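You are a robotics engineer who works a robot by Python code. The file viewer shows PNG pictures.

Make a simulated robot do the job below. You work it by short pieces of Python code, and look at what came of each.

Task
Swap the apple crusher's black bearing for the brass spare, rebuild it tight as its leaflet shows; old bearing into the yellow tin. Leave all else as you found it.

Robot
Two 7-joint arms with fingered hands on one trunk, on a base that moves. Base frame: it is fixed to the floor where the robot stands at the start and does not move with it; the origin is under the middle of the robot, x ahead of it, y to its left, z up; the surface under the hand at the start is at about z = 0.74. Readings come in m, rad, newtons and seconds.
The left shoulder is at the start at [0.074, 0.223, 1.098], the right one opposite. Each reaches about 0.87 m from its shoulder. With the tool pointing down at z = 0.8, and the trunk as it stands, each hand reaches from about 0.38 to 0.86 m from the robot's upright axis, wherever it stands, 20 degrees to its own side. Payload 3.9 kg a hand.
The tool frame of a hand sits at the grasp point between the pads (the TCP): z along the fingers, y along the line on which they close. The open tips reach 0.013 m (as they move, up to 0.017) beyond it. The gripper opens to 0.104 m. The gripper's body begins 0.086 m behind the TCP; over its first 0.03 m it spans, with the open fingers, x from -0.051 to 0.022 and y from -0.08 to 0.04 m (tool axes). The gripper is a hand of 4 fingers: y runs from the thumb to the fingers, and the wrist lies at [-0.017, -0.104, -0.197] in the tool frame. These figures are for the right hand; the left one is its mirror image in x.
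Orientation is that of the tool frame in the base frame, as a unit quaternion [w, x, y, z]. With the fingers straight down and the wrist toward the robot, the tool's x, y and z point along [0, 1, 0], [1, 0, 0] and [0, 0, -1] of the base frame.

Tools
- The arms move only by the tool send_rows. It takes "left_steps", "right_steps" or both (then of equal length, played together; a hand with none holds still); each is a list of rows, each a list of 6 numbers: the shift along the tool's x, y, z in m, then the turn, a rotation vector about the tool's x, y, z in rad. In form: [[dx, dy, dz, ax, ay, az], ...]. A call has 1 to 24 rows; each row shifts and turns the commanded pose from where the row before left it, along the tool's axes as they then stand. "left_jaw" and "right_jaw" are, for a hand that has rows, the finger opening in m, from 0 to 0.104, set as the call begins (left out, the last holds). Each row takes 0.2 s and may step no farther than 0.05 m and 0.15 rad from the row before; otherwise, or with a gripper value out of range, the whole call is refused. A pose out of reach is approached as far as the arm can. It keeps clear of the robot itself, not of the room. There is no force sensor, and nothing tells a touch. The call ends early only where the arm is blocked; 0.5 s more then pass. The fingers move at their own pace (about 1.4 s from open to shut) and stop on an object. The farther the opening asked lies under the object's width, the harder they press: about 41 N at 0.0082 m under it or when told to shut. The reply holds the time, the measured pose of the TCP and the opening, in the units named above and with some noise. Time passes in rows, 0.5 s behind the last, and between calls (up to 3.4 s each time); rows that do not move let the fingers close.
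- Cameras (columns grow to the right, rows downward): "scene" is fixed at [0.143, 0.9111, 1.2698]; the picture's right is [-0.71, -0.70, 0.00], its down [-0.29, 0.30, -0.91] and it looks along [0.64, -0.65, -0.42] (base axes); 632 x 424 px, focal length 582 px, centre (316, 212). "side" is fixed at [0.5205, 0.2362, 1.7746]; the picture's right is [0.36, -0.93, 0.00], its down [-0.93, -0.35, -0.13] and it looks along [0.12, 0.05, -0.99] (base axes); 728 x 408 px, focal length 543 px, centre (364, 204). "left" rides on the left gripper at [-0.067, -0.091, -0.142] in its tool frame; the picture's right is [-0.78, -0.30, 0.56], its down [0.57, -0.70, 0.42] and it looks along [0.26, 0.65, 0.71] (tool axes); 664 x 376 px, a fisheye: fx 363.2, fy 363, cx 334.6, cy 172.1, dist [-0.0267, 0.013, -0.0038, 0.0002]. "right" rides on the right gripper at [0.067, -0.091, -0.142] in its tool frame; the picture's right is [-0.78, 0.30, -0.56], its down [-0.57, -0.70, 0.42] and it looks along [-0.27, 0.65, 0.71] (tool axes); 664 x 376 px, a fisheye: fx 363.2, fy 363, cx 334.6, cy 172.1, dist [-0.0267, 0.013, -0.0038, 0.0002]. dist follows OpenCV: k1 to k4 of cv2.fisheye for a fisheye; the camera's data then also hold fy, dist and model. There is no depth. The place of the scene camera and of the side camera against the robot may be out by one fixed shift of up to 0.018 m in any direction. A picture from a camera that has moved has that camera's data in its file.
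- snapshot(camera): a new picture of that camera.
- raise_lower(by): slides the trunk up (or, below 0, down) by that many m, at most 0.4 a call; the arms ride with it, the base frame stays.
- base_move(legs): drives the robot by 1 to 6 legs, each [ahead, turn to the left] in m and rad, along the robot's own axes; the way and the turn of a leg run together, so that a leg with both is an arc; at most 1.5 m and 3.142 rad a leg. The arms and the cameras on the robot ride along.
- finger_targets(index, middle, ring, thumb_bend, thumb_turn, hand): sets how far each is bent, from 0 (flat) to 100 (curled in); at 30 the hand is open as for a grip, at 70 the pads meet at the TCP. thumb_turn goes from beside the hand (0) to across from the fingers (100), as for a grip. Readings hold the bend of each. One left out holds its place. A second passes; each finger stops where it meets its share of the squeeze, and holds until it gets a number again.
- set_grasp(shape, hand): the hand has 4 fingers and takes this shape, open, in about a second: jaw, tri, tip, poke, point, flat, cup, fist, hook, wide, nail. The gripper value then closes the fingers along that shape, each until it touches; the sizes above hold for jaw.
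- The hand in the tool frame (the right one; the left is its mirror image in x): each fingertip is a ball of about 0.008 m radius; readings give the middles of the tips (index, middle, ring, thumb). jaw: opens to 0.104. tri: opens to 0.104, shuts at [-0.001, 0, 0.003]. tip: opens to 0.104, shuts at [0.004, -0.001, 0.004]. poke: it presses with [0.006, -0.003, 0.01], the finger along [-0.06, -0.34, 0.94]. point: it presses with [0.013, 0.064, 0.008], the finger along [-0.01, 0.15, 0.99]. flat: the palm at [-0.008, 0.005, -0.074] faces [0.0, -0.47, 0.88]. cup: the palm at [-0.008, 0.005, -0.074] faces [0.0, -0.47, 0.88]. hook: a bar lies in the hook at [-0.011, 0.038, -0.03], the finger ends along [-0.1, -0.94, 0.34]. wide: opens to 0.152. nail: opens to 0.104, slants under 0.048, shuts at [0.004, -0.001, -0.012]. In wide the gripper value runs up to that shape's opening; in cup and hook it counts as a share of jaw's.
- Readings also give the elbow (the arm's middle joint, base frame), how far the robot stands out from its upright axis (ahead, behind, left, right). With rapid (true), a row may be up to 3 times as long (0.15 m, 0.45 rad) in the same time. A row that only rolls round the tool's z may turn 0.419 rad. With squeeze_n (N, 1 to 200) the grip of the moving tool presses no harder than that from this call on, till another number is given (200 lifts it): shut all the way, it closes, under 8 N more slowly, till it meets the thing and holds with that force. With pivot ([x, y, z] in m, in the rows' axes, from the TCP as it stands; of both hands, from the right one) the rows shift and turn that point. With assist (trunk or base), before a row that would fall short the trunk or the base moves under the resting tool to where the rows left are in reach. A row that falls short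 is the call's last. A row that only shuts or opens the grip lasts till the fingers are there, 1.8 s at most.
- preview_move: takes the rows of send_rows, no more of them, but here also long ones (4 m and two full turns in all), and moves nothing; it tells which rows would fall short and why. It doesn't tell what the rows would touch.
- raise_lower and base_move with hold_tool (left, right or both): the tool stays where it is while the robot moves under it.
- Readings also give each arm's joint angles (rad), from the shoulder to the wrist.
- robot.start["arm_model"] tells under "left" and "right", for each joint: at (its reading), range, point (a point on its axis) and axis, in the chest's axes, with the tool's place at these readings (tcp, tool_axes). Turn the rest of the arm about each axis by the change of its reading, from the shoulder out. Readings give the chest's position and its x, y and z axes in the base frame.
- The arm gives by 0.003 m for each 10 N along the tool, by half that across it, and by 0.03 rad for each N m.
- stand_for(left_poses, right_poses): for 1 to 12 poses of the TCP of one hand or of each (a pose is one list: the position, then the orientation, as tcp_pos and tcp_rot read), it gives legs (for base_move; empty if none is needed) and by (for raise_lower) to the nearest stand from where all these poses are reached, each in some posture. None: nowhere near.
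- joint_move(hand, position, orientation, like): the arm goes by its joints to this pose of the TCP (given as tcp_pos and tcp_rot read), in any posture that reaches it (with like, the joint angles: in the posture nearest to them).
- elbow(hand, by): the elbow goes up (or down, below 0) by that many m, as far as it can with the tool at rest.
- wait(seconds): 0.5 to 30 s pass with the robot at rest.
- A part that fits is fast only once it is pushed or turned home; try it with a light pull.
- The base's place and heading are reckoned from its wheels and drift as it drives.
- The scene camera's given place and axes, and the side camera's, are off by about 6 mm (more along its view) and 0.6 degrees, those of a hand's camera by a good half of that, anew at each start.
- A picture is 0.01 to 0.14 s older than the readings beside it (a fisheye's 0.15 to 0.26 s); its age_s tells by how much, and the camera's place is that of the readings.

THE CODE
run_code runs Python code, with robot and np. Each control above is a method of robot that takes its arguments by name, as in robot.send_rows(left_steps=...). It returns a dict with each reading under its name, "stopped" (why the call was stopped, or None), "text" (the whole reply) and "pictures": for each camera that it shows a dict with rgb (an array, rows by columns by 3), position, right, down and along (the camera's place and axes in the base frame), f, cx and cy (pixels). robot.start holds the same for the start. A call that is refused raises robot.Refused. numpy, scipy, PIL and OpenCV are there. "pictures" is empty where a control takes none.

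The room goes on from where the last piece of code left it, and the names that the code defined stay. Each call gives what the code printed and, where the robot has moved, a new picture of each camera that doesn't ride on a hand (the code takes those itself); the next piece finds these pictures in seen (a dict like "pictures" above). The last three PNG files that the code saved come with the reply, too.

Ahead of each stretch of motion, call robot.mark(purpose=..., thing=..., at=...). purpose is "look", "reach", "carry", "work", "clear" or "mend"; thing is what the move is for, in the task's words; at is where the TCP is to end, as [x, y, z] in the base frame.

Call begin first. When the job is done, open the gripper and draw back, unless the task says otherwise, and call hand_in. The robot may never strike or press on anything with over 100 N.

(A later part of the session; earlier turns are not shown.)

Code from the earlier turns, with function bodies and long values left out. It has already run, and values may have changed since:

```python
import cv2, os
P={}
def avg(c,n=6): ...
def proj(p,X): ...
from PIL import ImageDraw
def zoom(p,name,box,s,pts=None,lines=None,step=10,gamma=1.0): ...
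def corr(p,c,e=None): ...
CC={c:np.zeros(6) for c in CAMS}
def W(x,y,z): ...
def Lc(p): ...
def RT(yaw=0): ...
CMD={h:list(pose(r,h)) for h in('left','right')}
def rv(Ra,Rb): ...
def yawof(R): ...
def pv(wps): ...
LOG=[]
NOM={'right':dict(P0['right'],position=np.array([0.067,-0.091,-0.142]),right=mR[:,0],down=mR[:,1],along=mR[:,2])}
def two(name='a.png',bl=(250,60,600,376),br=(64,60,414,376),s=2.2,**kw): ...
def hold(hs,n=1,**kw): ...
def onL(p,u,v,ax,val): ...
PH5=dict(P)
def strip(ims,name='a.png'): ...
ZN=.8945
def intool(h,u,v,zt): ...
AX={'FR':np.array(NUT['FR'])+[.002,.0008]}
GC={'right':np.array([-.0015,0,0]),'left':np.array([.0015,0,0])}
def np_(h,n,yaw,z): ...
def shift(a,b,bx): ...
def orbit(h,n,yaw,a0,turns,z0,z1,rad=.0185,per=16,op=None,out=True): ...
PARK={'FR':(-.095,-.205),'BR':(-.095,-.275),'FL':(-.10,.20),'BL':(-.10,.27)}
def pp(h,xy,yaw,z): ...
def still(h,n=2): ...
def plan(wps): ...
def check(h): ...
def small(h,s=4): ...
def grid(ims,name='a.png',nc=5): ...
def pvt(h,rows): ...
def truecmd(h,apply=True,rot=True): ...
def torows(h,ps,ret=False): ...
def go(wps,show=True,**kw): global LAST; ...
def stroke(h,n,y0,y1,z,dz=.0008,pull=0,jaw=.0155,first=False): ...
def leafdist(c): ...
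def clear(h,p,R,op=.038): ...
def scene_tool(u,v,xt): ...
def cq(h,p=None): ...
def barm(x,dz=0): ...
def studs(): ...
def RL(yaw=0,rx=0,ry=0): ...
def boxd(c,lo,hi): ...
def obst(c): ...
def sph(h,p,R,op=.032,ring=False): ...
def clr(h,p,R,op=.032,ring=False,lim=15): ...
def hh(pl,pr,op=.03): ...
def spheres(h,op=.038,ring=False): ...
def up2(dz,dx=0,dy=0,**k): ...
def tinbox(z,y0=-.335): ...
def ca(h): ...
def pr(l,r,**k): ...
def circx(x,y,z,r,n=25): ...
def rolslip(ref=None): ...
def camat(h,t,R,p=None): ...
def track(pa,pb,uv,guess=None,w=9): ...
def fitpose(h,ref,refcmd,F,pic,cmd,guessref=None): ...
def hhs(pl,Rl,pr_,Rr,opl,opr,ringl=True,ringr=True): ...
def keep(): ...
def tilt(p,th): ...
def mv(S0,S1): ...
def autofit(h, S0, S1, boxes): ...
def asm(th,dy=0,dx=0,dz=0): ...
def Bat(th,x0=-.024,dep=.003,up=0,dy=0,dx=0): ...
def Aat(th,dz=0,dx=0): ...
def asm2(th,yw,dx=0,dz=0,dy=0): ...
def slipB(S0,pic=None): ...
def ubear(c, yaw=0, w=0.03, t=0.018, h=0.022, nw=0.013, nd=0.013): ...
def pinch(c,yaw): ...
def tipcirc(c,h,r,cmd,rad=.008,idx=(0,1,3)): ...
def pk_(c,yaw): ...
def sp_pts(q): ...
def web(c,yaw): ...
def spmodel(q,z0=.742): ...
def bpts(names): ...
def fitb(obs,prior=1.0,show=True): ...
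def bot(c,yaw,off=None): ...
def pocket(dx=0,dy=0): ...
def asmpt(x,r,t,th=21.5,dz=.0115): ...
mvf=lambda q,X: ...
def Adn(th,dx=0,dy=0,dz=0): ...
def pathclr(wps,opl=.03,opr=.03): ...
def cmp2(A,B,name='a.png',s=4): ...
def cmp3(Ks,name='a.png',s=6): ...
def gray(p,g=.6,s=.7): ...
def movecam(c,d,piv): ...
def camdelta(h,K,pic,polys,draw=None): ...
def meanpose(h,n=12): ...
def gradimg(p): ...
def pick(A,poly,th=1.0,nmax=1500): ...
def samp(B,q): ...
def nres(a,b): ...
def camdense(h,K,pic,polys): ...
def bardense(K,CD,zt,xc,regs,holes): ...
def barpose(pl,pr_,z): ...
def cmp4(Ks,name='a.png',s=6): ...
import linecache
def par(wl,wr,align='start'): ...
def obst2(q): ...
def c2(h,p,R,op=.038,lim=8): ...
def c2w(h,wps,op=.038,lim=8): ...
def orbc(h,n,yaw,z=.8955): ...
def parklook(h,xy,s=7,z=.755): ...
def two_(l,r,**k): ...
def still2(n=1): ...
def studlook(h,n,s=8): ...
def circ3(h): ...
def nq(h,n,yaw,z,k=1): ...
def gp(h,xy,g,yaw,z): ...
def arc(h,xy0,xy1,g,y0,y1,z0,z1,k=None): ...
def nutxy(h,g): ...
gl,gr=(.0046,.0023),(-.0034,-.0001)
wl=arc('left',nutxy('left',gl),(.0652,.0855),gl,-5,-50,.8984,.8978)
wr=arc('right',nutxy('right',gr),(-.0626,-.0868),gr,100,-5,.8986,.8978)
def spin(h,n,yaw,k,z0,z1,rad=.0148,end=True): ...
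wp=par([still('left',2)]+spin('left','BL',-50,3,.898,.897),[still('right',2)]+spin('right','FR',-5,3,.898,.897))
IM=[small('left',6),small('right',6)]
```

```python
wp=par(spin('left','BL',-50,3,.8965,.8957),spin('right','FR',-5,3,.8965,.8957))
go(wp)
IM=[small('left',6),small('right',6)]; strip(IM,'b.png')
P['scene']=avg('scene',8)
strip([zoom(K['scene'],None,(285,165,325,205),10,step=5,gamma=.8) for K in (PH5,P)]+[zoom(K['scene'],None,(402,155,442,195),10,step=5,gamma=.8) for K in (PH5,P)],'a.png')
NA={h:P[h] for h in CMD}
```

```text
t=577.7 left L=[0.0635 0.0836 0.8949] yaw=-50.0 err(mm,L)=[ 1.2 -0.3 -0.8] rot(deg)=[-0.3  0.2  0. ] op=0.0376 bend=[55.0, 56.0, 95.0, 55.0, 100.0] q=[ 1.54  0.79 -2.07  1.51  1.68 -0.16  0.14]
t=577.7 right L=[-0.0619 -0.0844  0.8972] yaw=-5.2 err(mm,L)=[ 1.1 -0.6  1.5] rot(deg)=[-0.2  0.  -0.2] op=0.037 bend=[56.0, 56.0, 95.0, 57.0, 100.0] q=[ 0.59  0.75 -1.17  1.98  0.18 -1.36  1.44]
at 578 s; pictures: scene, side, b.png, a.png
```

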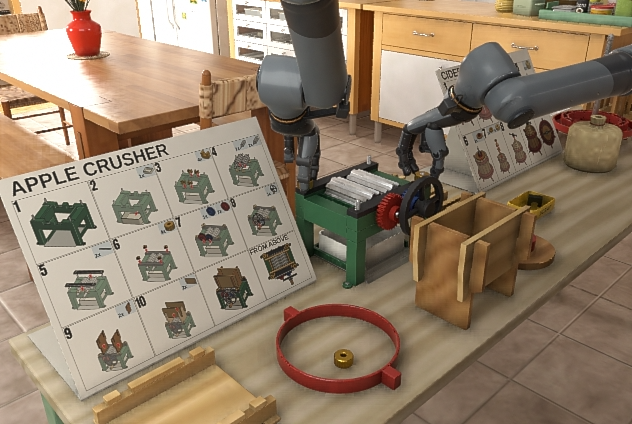

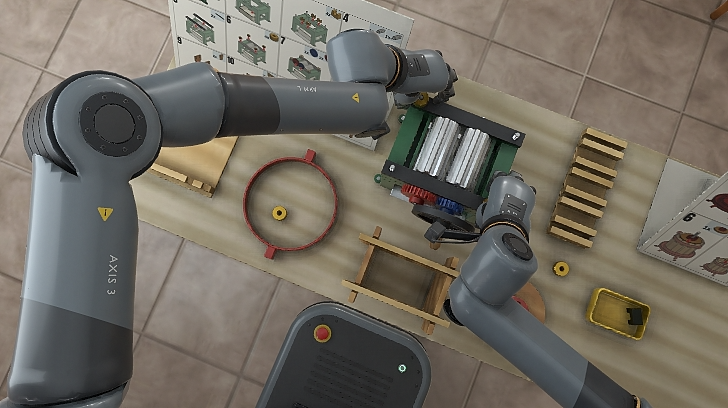

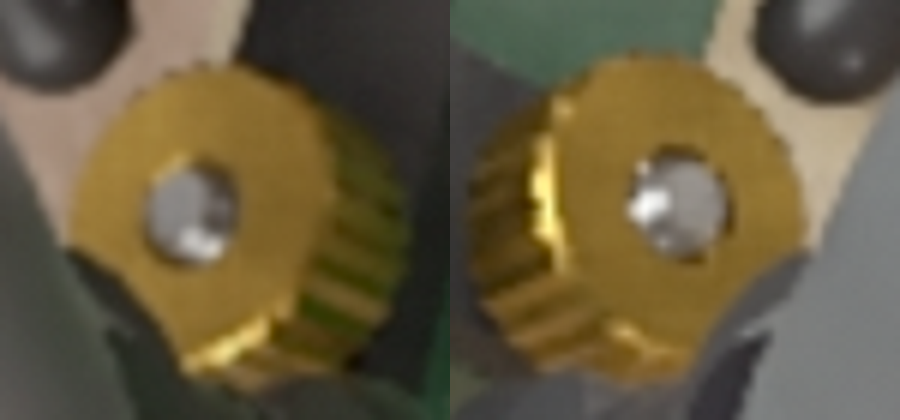

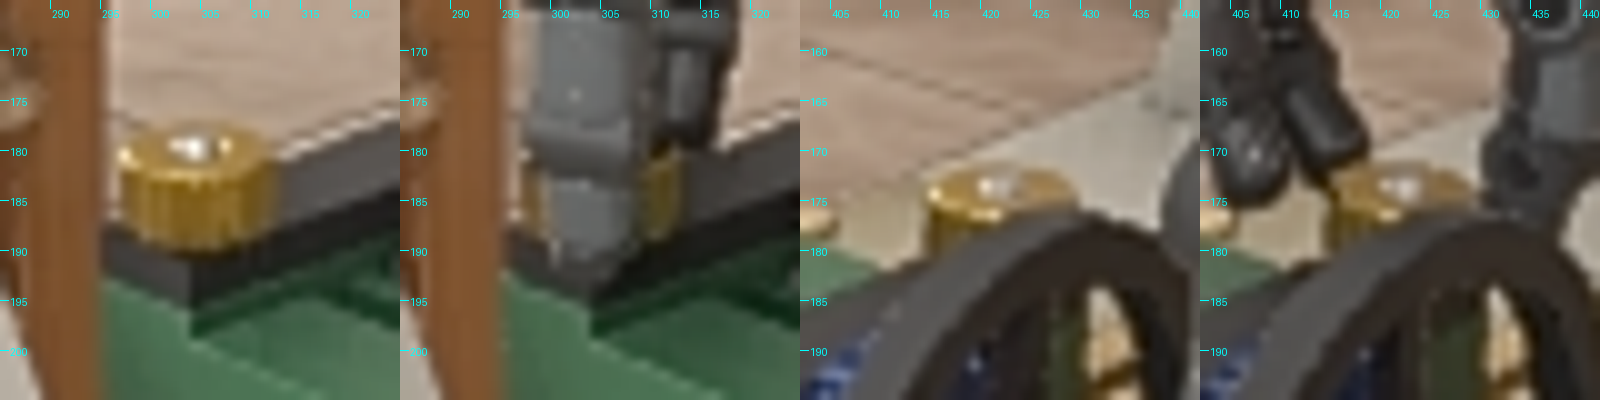

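```python
for h,n,px in (('left','BL',(336.2,250.5)),('right','FR',(328.3,248.7))):
    q=onL(cq(h),*px,2,ZN); print(n,q,AX[n],intool(h,*px,.0012)); 
    AX[n]=.7*q[:2]+.3*AX[n]
robot.mark(purpose='work',thing='brass knurled nuts (tighten)',at=np_('right','FR',-45,.8953)[0].tolist())
go([two_(np_('left','BL',-50,.8955),np_('right','FR',-5,.8953),n=1),still2(4)],left_jaw=.013,right_jaw=.013); check('left'); check('right')
IM=[small('left',6),small('right',6)]
gL,gR=GC['left'][:2],GC['right'][:2]
go(par(arc('left',AX['BL'],AX['BL'],gL,-50,-85,.8955,.8953,5)+[still('left',1)],arc('right',AX['FR'],AX['FR'],gR,-5,-45,.8953,.8952,5)+[still('right',1)])); check('left'); check('right')
IM+=[small('left',6),small('right',6)]; grid(IM,'b.png',2)
```

```text
BL [0.065  0.0871 0.8945] [0.065  0.0854] [ 0.0041 -0.0007  0.0012]
FR [-0.063  -0.0858  0.8945] [-0.0627 -0.0868] [-0.002   0.0001  0.0012]
t=579.2 left L=[0.0621 0.0839 0.8947] yaw=-50.0 err(mm,L)=[-0.3 -1.  -0.8] rot(deg)=[-0.2  0.2  0. ] op=0.0157 bend=[64.0, 63.0, 100.0, 63.0, 100.0] q=[ 1.53  0.8  -2.06  1.51  1.68 -0.17  0.13]
t=579.2 right L=[-0.0636 -0.083   0.896 ] yaw=-5.2 err(mm,L)=[-0.5  0.1  0.7] rot(deg)=[-0.2  0.  -0.2] op=0.018 bend=[66.0, 63.0, 100.0, 63.0, 100.0] q=[ 0.59  0.74 -1.18  1.98  0.17 -1.36  1.44]
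  t=579.2 err=[-0.3 -1.  -0.8] op=0.0157 tips=[[-7.6, 15.3], [11.2, 16.4], [-0.2, -17.4]]
  t=579.2 err=[-0.5  0.1  0.7] op=0.018 tips=[[7.9, 14.8], [-11.2, 18.2], [-0.1, -15.6]]
t=580.9 left L=[0.0626 0.0872 0.8949] yaw=-84.5 err(mm,L)=[ 0.6  0.5 -0.4] rot(deg)=[-0.3 -0.1  0.5] op=0.0167 bend=[63.0, 64.0, 100.0, 63.0, 100.0] q=[ 1.2   0.7  -1.39  1.11  2.1  -0.88 -1.13]
t=580.9 right L=[-0.0613 -0.0825  0.8957] yaw=-45.0 err(mm,L)=[-0.2  1.1  0.5] rot(deg)=[ 0.1 -0.2  0. ] op=0.0184 bend=[66.0, 63.0, 100.0, 63.0, 100.0] q=[ 0.58  0.44 -1.09  1.77  0.1  -1.84  1.9 ]
  t=580.9 err=[ 0.6  0.5 -0.4] op=0.0167 tips=[[-8.7, 15.6], [11.3, 16.4], [-3.1, -16.8]]
  t=580.9 err=[-0.2  1.1  0.5] op=0.0184 tips=[[7.9, 14.8], [-11.2, 18.2], [-0.1, -16.5]]
at 581 s; pictures: scene, side, b.png
```

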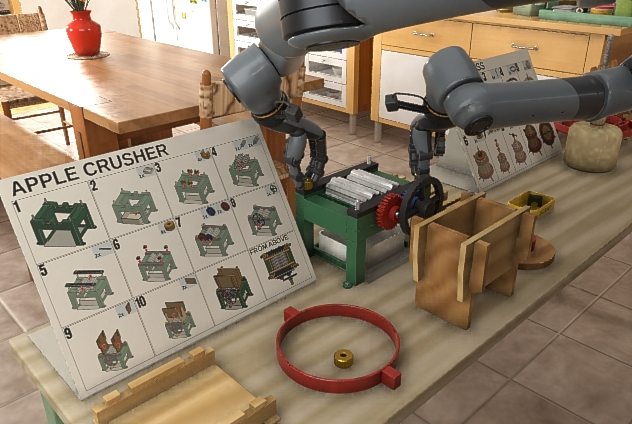

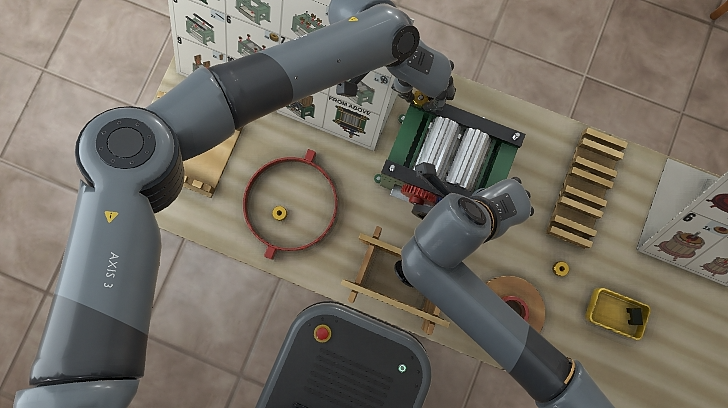

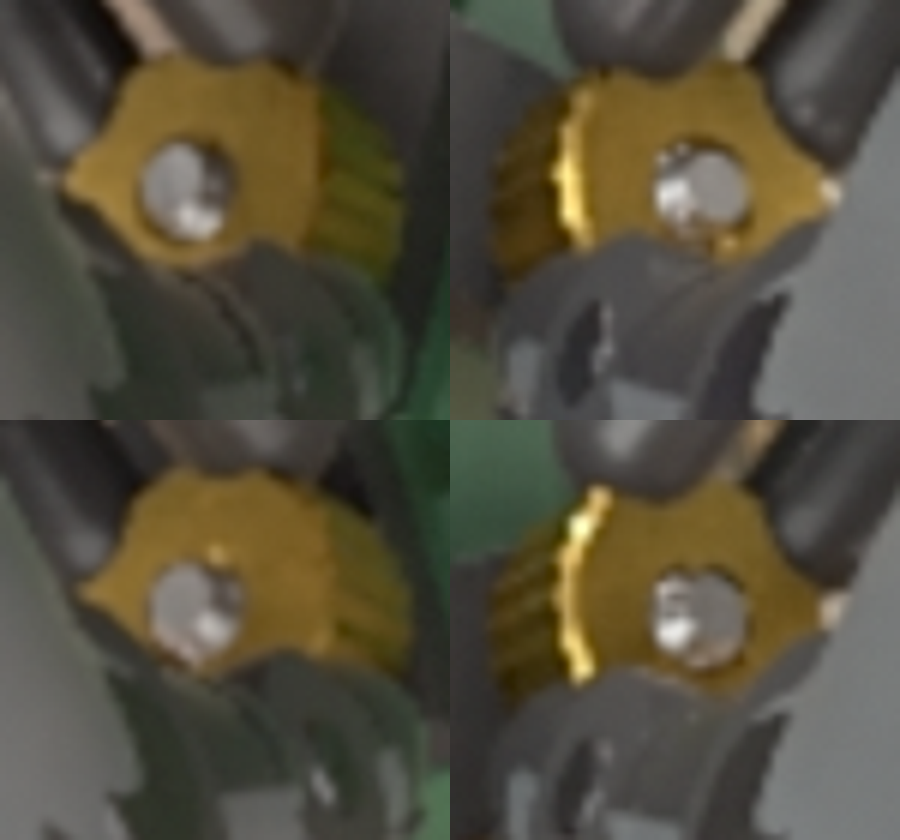

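```python
def backw(h,n,y0,y1,z1):
    k=int(np.ceil(abs(np.radians(y1-y0))/0.40-1e-6)); c=W(*AX[n],z1+.0025)
    return [still(h,2),dict({h:(c,None)},n=1)]+[dict({h:(c,RT(y0+(y1-y0)*i/k))},w=.41) for i in range(1,k+1)]+[dict({h:np_(h,n,y1,z1)},n=1)]
wp=par(backw('left','BL',-85,-25,.8955),backw('right','FR',-45,75,.8953)); print(pathclr(wp,.038,.038))
go(wp+[still2()],left_jaw=.038,right_jaw=.038,show=False)
IM=[small('left',5),small('right',5)]
hold(['left','right'],left_jaw=.013,right_jaw=.013); check('left'); check('right')
IM+=[small('left',5),small('right',5)]
go(par(arc('left',AX['BL'],AX['BL'],gL,-25,-80,.8955,.8953)+[still('left',1)],arc('right',AX['FR'],AX['FR'],gR,75,-10,.8953,.8951)+[still('right',1)])); check('left'); check('right')
IM+=[small('left',5),small('right',5)]; grid(IM,'b.png',2)
```

```text
[103, 103, 107, 98, 98, 106, 97, 93, 92, 93]
t=586.6 left L=[0.0629 0.0837 0.8941] yaw=-25.0 err(mm,L)=[-0.3 -0.3 -1.4] rot(deg)=[-0.   0.3 -0. ] op=0.0194 bend=[65.0, 63.0, 99.0, 62.0, 100.0] q=[ 1.2   0.88 -1.69  1.59  0.72 -0.55  1.1 ]
t=586.6 right L=[-0.0674 -0.0866  0.8959] yaw=74.9 err(mm,L)=[-1.4 -0.8  0.6] rot(deg)=[ 0.1 -0.  -0.1] op=0.0164 bend=[67.0, 64.0, 99.0, 62.0, 100.0] q=[ 1.03  1.03 -1.43  1.89  1.47 -0.58 -0.35]
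  t=586.6 err=[-0.3 -0.3 -1.4] op=0.0194 tips=[[-8.0, 15.9], [10.5, 17.9], [-0.6, -15.3]]
  t=586.6 err=[-1.4 -0.8  0.6] op=0.0164 tips=[[7.9, 14.0], [-11.7, 16.6], [0.0, -15.6]]
t=589.6 left L=[0.0627 0.0874 0.8947] yaw=-78.9 err(mm,L)=[ 0.7  0.9 -0.6] rot(deg)=[ 0.  -0.2  1.1] op=0.0197 bend=[64.0, 63.0, 100.0, 63.0, 99.0] q=[ 1.21  0.75 -1.44  1.2   2.08 -0.77 -0.99]
t=589.6 right L=[-0.0614 -0.0811  0.8956] yaw=-10.3 err(mm,L)=[1.5 1.9 0.5] rot(deg)=[ 0.2 -0.4 -0.3] op=0.0179 bend=[67.0, 64.0, 100.0, 62.0, 100.0] q=[ 0.61  0.72 -1.19  1.96  0.16 -1.42  1.54]
  t=589.6 err=[ 0.7  0.9 -0.6] op=0.0197 tips=[[-7.7, 17.2], [10.5, 17.9], [-5.0, -13.9]]
  t=589.6 err=[1.5 1.9 0.5] op=0.0179 tips=[[7.9, 14.0], [-11.7, 16.6], [-1.0, -17.3]]
at 590 s; pictures: scene, side, b.png
```

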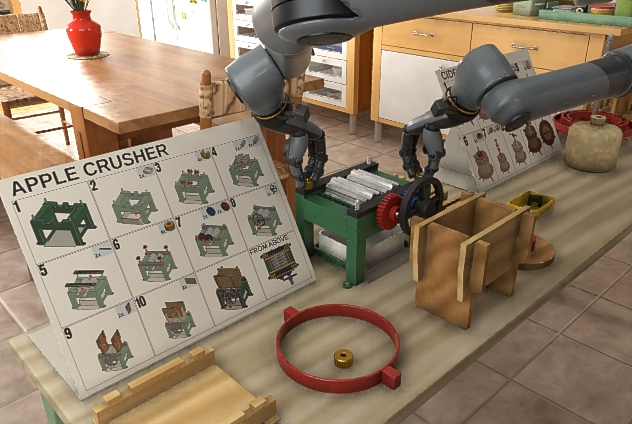

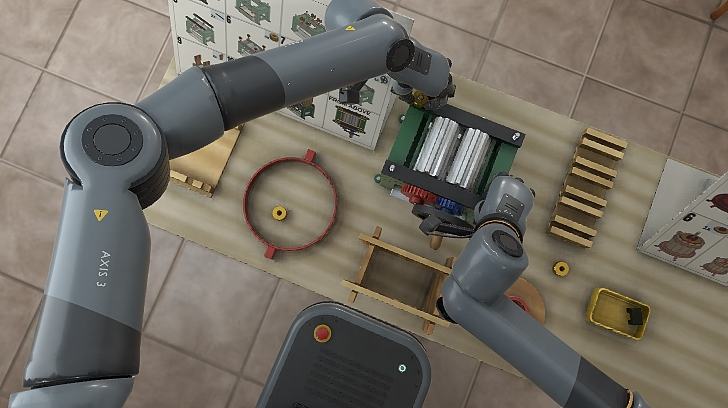

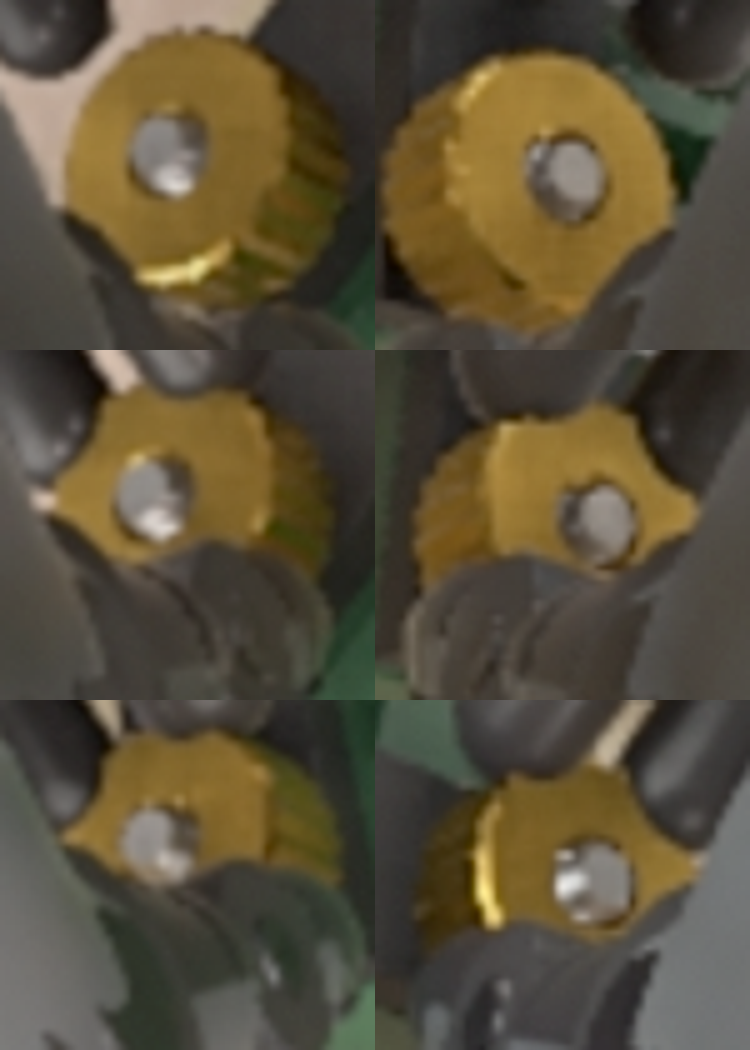

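```python
wl=[still('left',2),dict(left=np_('left','BL',-78,.928),v=.017),dict(left=pp('left',(0,.085),-72,.935),v=.04),dict(left=pp('left',(-.16,.22),-55,.925),v=.045),dict(left=pp('left',PARK['FL'],-45,.84),v=.04),dict(left=pp('left',PARK['FL'],-45,.785),v=.028),still('left',1)]
wr=arc('right',AX['FR'],AX['FR'],gR,-10,-45,.8951,.895)+[still('right',1)]
print(c2w('left',wl)); wp=par(wl,wr); print(pathclr(wp,.038,.02)); pv(wp)
robot.mark(purpose='work',thing='front right nut (tighten); left hand reaches for the front left nut',at=np_('right','FR',-45,.895)[0].tolist())
go(wp,left_jaw=.038); check('right')
strip([parklook('left',PARK['FL']),small('right',8)])
P['scene']=avg('scene',10)
strip([zoom(K['scene'],None,(285,165,325,205),10,step=5,gamma=.8) for K in (PH5,P)]+[zoom(K['scene'],None,(402,155,442,195),10,step=5,gamma=.8) for K in (PH5,P)],'b.png')
print(shift(PH5['scene'],P['scene'],(297,175,313,190)))
```

```text
{'barB': 1.8, 'leaflet': 10}
[122, 127, 113, 102, 71, 41, 29, 38, 63, 95, 130, 154, 178, 204, 217, 232, 232]
17 every row is in reach
left fingertips at the last pose, as now bent (base frame): [[0.572, 0.428, 0.782], [0.586, 0.441, 0.782], [0.584, 0.471, 0.849], [0.553, 0.454, 0.783]]
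right fingertips at the last pose, as now bent (base frame): [[0.714, 0.102, 0.893], [0.702, 0.087, 0.893], [0.674, 0.089, 0.96], [0.686, 0.118, 0.894]]
t=593.9 left L=[-0.1991  0.2527  0.7857] yaw=-44.8 err(mm,L)=[ 0.4 -0.6  0.7] rot(deg)=[-0.1  0.2  0.2] op=0.0375 bend=[55.0, 55.0, 95.0, 56.0, 100.0] q=[ 0.2   1.41 -1.25  1.96  0.08 -0.13  0.85]
t=593.9 right L=[-0.0603 -0.083   0.8953] yaw=-45.2 err(mm,L)=[0.9 0.6 0.3] rot(deg)=[-0.  -0.  -0.2] op=0.0175 bend=[66.0, 64.0, 100.0, 63.0, 100.0] q=[ 0.6   0.45 -1.12  1.76  0.13 -1.83  1.93]
  t=593.9 err=[0.9 0.6 0.3] op=0.0175 tips=[[7.9, 14.0], [-11.7, 16.6], [-0.9, -15.9]]
(array([-1.99, -0.61]), 0.542)
at 594 s; pictures: scene, side, a.png, b.png
```

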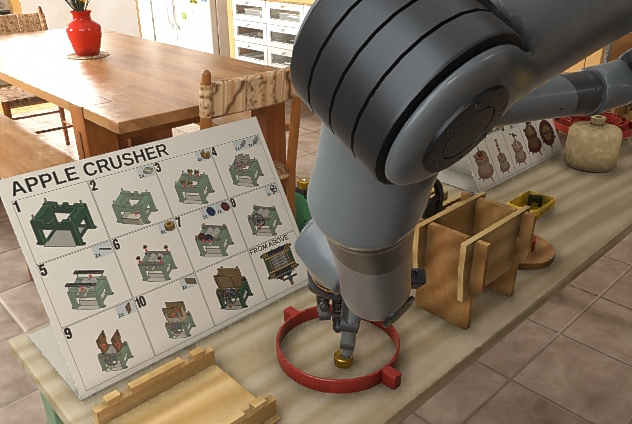

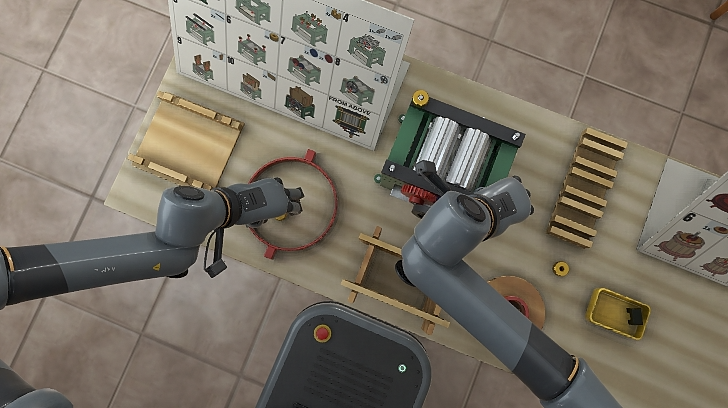

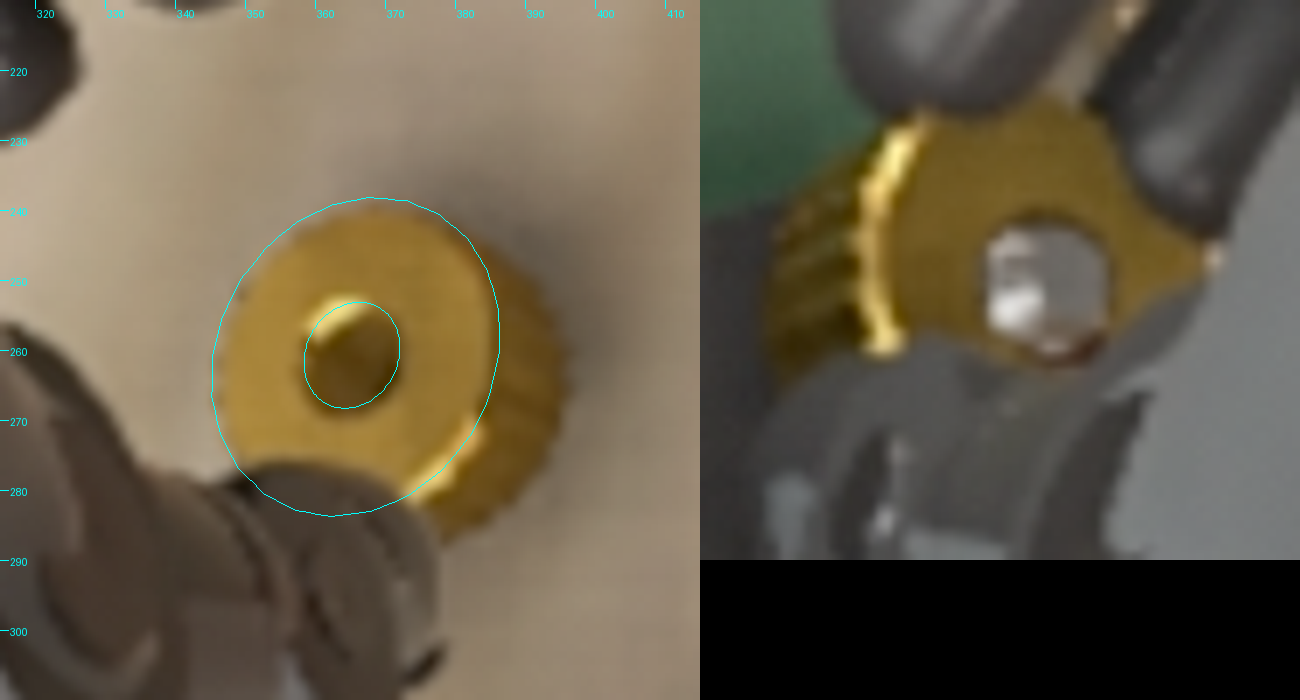

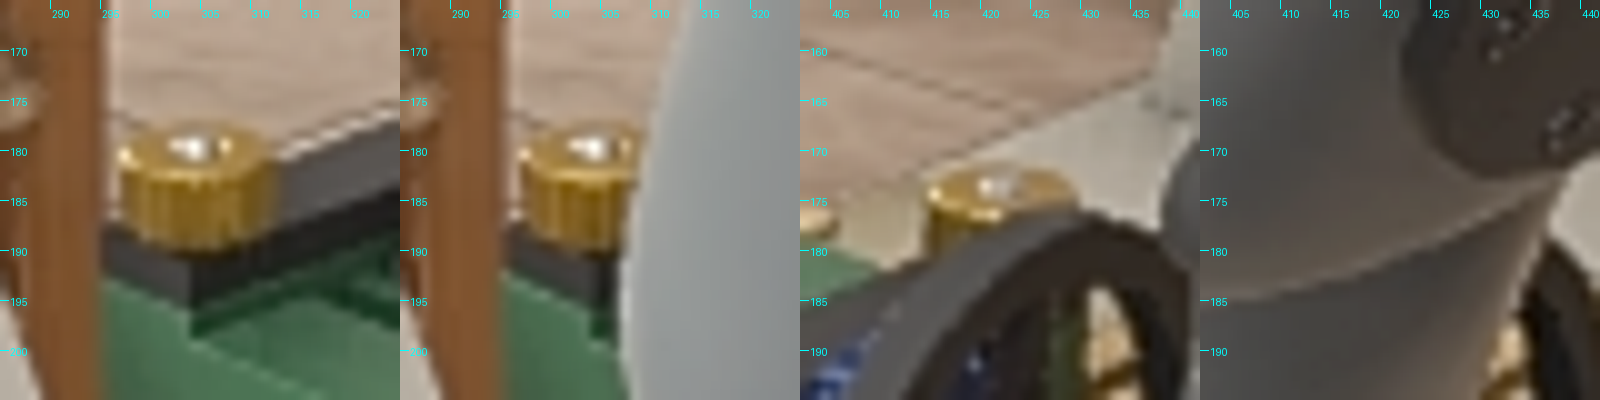

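```python
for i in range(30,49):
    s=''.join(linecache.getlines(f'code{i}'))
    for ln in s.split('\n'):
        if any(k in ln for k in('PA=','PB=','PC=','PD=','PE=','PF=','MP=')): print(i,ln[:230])
ims=[]
for nm in ['PA','PB','PC','PD','PE','PF']:
    k=globals()[nm]; k=k if 'rgb' in k else k.get('right')
    if k is None: continue
    im=zoom(k,None,(285,205,365,285),5,step=0,gamma=.75); ImageDraw.Draw(im).text((5,5),nm); ims.append(im)
P['right']=avg('right',6); ims.append(zoom(P['right'],None,(285,205,365,285),5,step=0,gamma=.75)); grid(ims,'a.png',4)
print([(round(t,1),np.degrees(d['right'][1]@rv(d['right'][1],d['right'][3])).round(1).tolist(),round(yawof(d['right'][1]))) for t,d in LOG if 40<t<216])
```

```text
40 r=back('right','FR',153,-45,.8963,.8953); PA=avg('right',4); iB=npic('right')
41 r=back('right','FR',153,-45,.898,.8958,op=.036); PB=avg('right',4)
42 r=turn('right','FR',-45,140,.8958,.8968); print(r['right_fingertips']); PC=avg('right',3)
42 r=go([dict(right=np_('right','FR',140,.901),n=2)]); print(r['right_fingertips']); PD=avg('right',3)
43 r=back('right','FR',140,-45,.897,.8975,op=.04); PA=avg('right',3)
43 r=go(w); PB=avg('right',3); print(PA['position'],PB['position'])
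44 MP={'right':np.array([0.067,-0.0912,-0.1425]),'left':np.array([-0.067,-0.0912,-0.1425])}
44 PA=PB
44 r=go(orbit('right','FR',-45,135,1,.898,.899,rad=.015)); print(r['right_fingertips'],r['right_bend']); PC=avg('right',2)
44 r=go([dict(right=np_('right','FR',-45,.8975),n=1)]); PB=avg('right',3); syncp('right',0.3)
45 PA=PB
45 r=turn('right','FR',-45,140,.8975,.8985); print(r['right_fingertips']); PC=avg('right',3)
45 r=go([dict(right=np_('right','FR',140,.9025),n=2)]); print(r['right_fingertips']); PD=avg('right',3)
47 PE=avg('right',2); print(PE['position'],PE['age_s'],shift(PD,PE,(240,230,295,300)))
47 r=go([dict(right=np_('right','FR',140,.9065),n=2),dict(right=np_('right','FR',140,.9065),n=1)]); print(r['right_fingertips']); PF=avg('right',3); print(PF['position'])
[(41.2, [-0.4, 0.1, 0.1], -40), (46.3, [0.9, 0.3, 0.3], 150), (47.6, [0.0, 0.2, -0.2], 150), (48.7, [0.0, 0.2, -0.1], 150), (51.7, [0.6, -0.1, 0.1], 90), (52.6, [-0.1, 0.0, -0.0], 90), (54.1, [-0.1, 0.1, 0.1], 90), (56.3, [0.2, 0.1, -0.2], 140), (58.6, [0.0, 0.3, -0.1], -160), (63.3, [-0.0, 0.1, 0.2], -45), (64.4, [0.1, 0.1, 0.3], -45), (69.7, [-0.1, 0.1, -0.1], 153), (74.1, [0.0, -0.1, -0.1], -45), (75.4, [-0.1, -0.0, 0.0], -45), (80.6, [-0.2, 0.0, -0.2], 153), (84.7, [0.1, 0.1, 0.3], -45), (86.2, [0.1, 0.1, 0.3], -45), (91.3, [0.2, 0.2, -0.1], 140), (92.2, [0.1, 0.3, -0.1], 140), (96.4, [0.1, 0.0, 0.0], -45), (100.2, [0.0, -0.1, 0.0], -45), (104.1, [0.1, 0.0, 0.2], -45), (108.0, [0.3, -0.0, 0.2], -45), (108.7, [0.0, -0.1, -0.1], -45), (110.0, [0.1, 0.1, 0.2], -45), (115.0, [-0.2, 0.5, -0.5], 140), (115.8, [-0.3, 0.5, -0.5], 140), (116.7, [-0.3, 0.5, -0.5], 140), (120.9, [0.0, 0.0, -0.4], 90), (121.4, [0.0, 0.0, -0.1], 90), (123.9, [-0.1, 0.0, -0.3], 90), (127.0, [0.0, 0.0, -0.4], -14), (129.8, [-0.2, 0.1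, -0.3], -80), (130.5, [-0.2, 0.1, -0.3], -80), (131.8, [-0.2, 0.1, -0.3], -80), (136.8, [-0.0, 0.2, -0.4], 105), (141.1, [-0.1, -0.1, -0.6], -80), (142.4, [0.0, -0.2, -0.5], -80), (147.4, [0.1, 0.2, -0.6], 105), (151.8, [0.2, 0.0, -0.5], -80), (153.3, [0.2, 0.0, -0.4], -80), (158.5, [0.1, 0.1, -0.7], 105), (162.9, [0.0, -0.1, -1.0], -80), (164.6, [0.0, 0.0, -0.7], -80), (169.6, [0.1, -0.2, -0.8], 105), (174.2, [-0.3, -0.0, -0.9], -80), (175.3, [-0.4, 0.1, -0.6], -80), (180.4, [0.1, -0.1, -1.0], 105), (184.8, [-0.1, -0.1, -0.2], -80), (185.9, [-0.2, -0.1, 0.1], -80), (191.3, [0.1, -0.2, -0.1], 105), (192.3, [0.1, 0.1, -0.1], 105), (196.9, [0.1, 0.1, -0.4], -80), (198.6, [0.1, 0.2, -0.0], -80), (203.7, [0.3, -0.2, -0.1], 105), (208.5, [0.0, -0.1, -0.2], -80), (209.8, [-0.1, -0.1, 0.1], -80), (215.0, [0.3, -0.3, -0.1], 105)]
at 594 s; pictures: a.png
```

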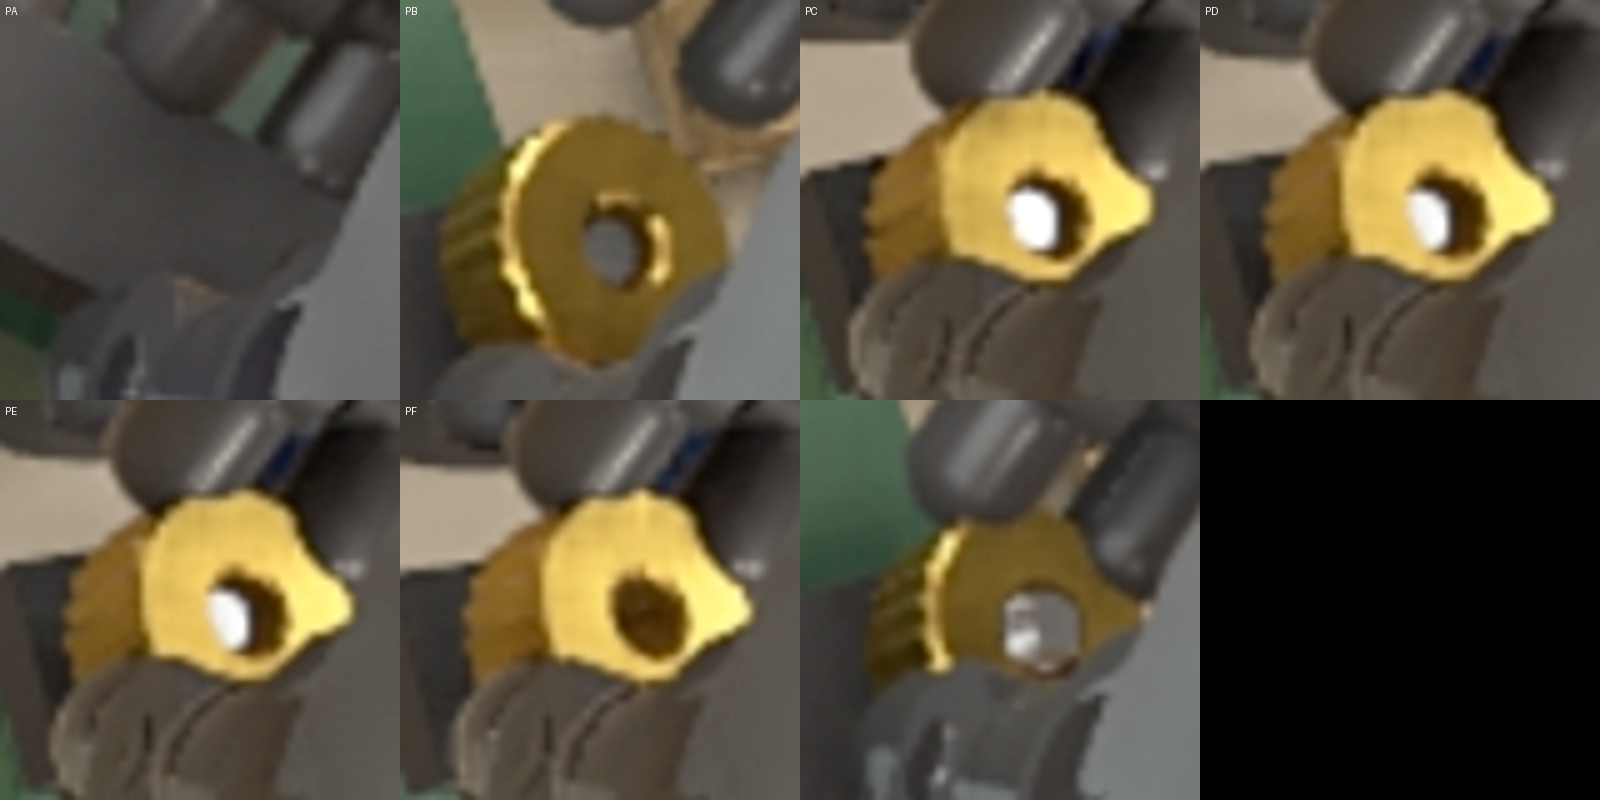

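```python
ql=onL(cq('left'),365.0,261.7,2,.755); print(ql); PARK['FL']=tuple(ql[:2])
K0=avg('right',12)
wl=[dict(left=pp('left',PARK['FL'],-45,.7555),v=.011),still('left',1)]
wr=arc('right',AX['FR'],AX['FR'],gR,-45,-53,.895,.895)+[still('right',1)]
wp=par(wl,wr); pv(wp); go(wp); check('right')
K1=avg('right',12)
def unwrap(h,pic,px,zt=.0005,s=10,a0=-200,a1=20):
    c=corr(NOM[h],CC[h]); ctr=intool(h,*px,zt); A=np.radians(np.arange(a0,a1,.25)); Z=np.linspace(-.001,.013,60)
    X=np.stack([ctr[0]+.0133*np.cos(A)[None]+0*Z[:,None],ctr[1]+.0133*np.sin(A)[None]+0*Z[:,None],zt+Z[:,None]+0*A[None]],-1)
    q=proj(c,X).astype(np.float32); o=cv2.remap(pic['rgb'],q[...,0]-.5,q[...,1]-.5,cv2.INTER_CUBIC)
    return o
strip([zoom(k,None,(285,215,355,275),11,step=10,gamma=.55) for k in(K0,K1)],'a.png')
```

```text
[-0.1971  0.2556  0.755 ]
4 every row is in reach
left fingertips at the last pose, as now bent (base frame): [[0.578, 0.421, 0.752], [0.592, 0.435, 0.752], [0.582, 0.473, 0.81], [0.547, 0.466, 0.753]]
right fingertips at the last pose, as now bent (base frame): [[0.713, 0.1, 0.893], [0.7, 0.086, 0.893], [0.672, 0.092, 0.96], [0.689, 0.12, 0.894]]
t=595.2 left L=[-0.1999  0.2527  0.7562] yaw=-44.8 err(mm,L)=[-0.3 -1.1  0.7] rot(deg)=[-0.1  0.2  0.2] op=0.0375 bend=[55.0, 55.0, 95.0, 56.0, 100.0] q=[ 0.17  1.34 -1.24  1.89  0.06 -0.12  0.83]
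t=595.2 right L=[-0.0587 -0.0823  0.8956] yaw=-53.4 err(mm,L)=[2.  1.6 0.6] rot(deg)=[-0.1 -0.4 -0.4] op=0.018 bend=[66.0, 63.0, 100.0, 63.0, 100.0] q=[ 0.61  0.39 -1.08  1.71  0.13 -1.93  2.01]
  t=595.2 err=[2.  1.6 0.6] op=0.018 tips=[[7.9, 14.0], [-11.7, 16.6], [-1.0, -16.9]]
at 595 s; pictures: scene, side, a.png
```

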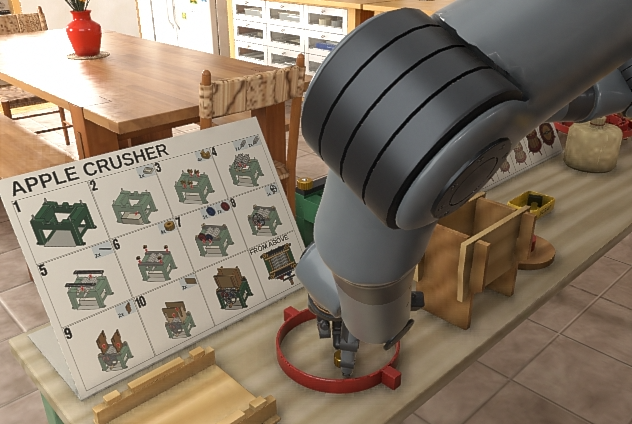

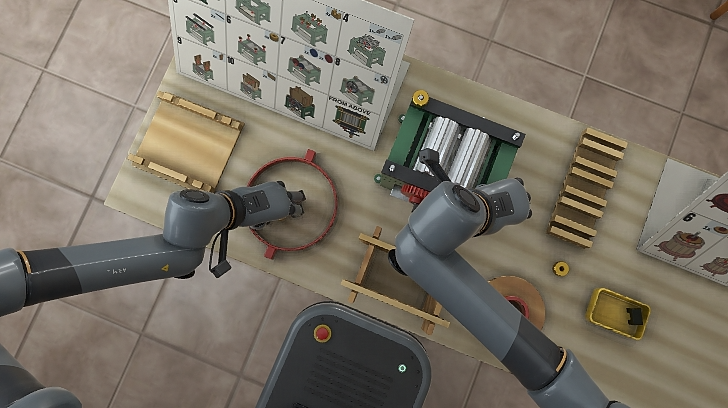

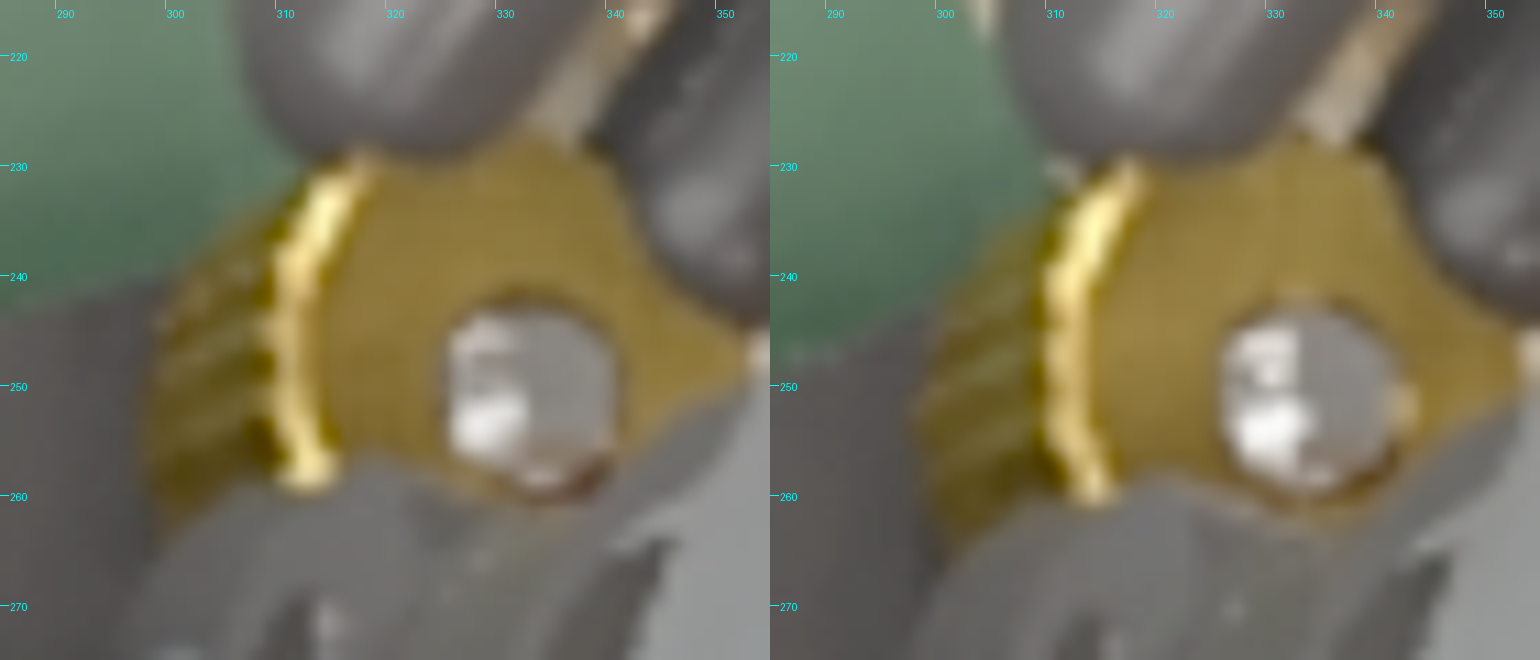

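```python
AX['FR']=np.array([-.0623,-.0858])
wp=par([still('left',1)],backw('right','FR',-53,110,.895)+[still('right',1)])
go(wp,left_jaw=.0155,right_jaw=.038,show=False)
IM=[small('left',5),small('right',5)]
hold(['right'],right_jaw=.013); check('left'); check('right')
IM+=[small('right',5)]
go(arc('right',AX['FR'],AX['FR'],gR,110,30,.895,.8949)+[still('right',1)]); check('right')
IM+=[small('right',5)]; strip(IM,'b.png')
```

```text
t=601.3 right L=[-0.0632 -0.0888  0.8946] yaw=110.0 err(mm,L)=[ 1.8 -1.4 -0.4] rot(deg)=[ 0.4 -0.1  0. ] op=0.0171 bend=[65.0, 64.0, 98.0, 62.0, 100.0] q=[ 1.07  0.86 -1.3   1.58  1.96 -1.02 -1.25]
  t=601.3 err=[ 0.7 -2.4  0.2] op=0.0173 tips=[[-8.6, 13.6], [10.9, 17.7], [0.1, -18.6]]
  t=601.3 err=[ 1.8 -1.4 -0.4] op=0.0171 tips=[[7.8, 14.6], [-11.7, 17.6], [-1.4, -15.8]]
t=604.0 right L=[-0.0647 -0.0855  0.8953] yaw=30.0 err(mm,L)=[-0.5 -2.1  0.4] rot(deg)=[0.4 0.2 0. ] op=0.0179 bend=[66.0, 64.0, 100.0, 63.0, 99.0] q=[ 0.74  0.99 -1.3   2.02  0.45 -0.84  0.96]
  t=604.0 err=[-0.5 -2.1  0.4] op=0.0179 tips=[[8.2, 14.2], [-11.0, 16.1], [4.2, -17.1]]
at 604 s; pictures: scene, side, b.png
```

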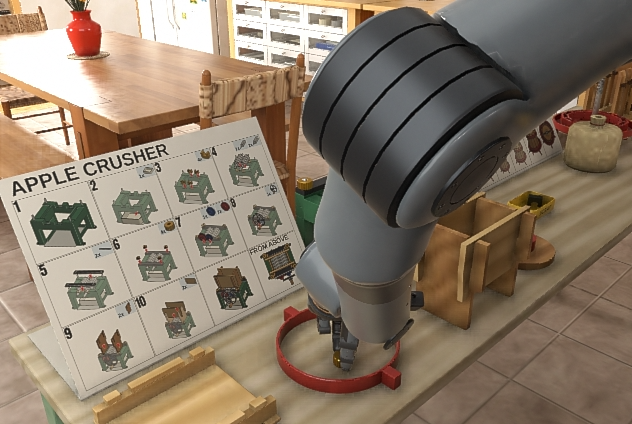

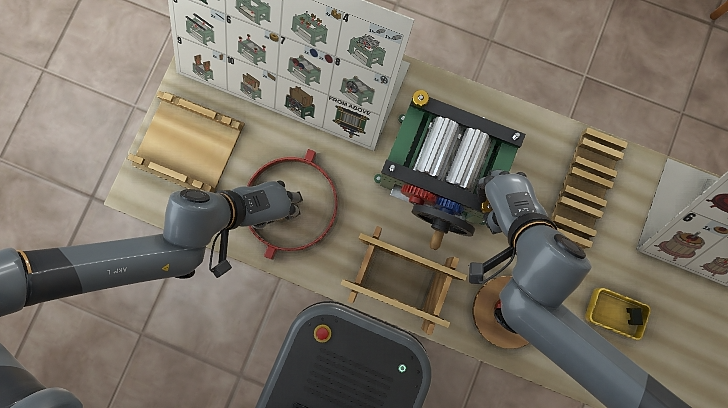

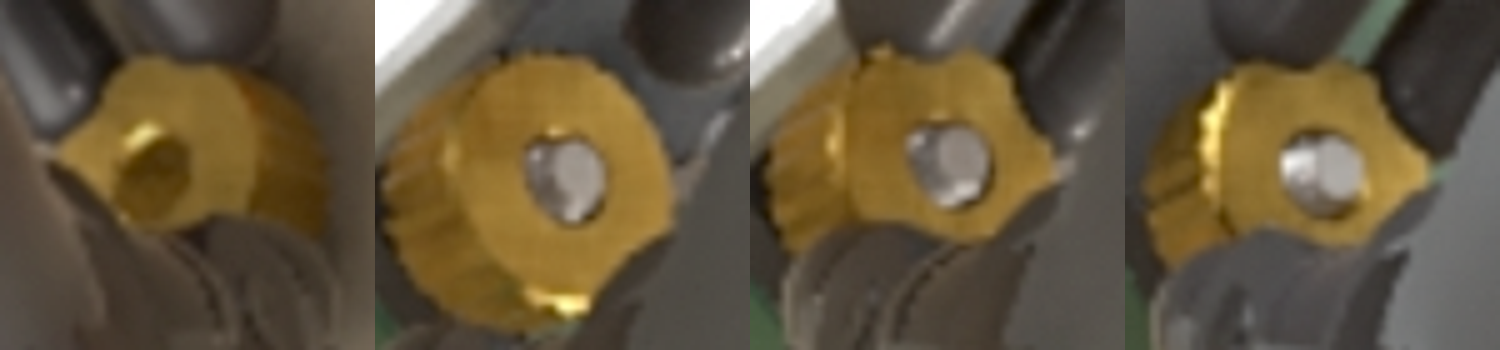

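```python
K2=avg('right',12)
AX['FR']=np.array([-.0625,-.087])
go(arc('right',nutxy('right',gR),AX['FR'],gR,30,22.5,.8949,.8949)+[still('right',1)]); check('right')
K3=avg('right',12)
strip([zoom(k,None,(285,215,355,275),9,step=10,gamma=.6) for k in(K2,K3)],'a.png')
strip([zoom(k,None,(315,235,345,265),14,step=5,gamma=.9) for k in(NA['right'],K0,K1,K3)],'b.png')
P['scene']=avg('scene',6); P['side']=avg('side',6)
two('c.png',(200,0,664,376),(0,0,464,376),2,gamma=.8)
```

```text
t=604.9 right L=[-0.0635 -0.0838  0.8951] yaw=22.7 err(mm,L)=[0.6 0.6 0.2] rot(deg)=[0.1 0.1 0.2] op=0.0165 bend=[67.0, 63.0, 100.0, 63.0, 100.0] q=[ 0.7   0.95 -1.27  2.03  0.37 -0.95  1.09]
  t=604.9 err=[0.6 0.6 0.2] op=0.0165 tips=[[8.2, 14.2], [-11.3, 16.9], [1.1, -16.9]]
at 605 s; pictures: scene, side, a.png, b.png, c.png
```

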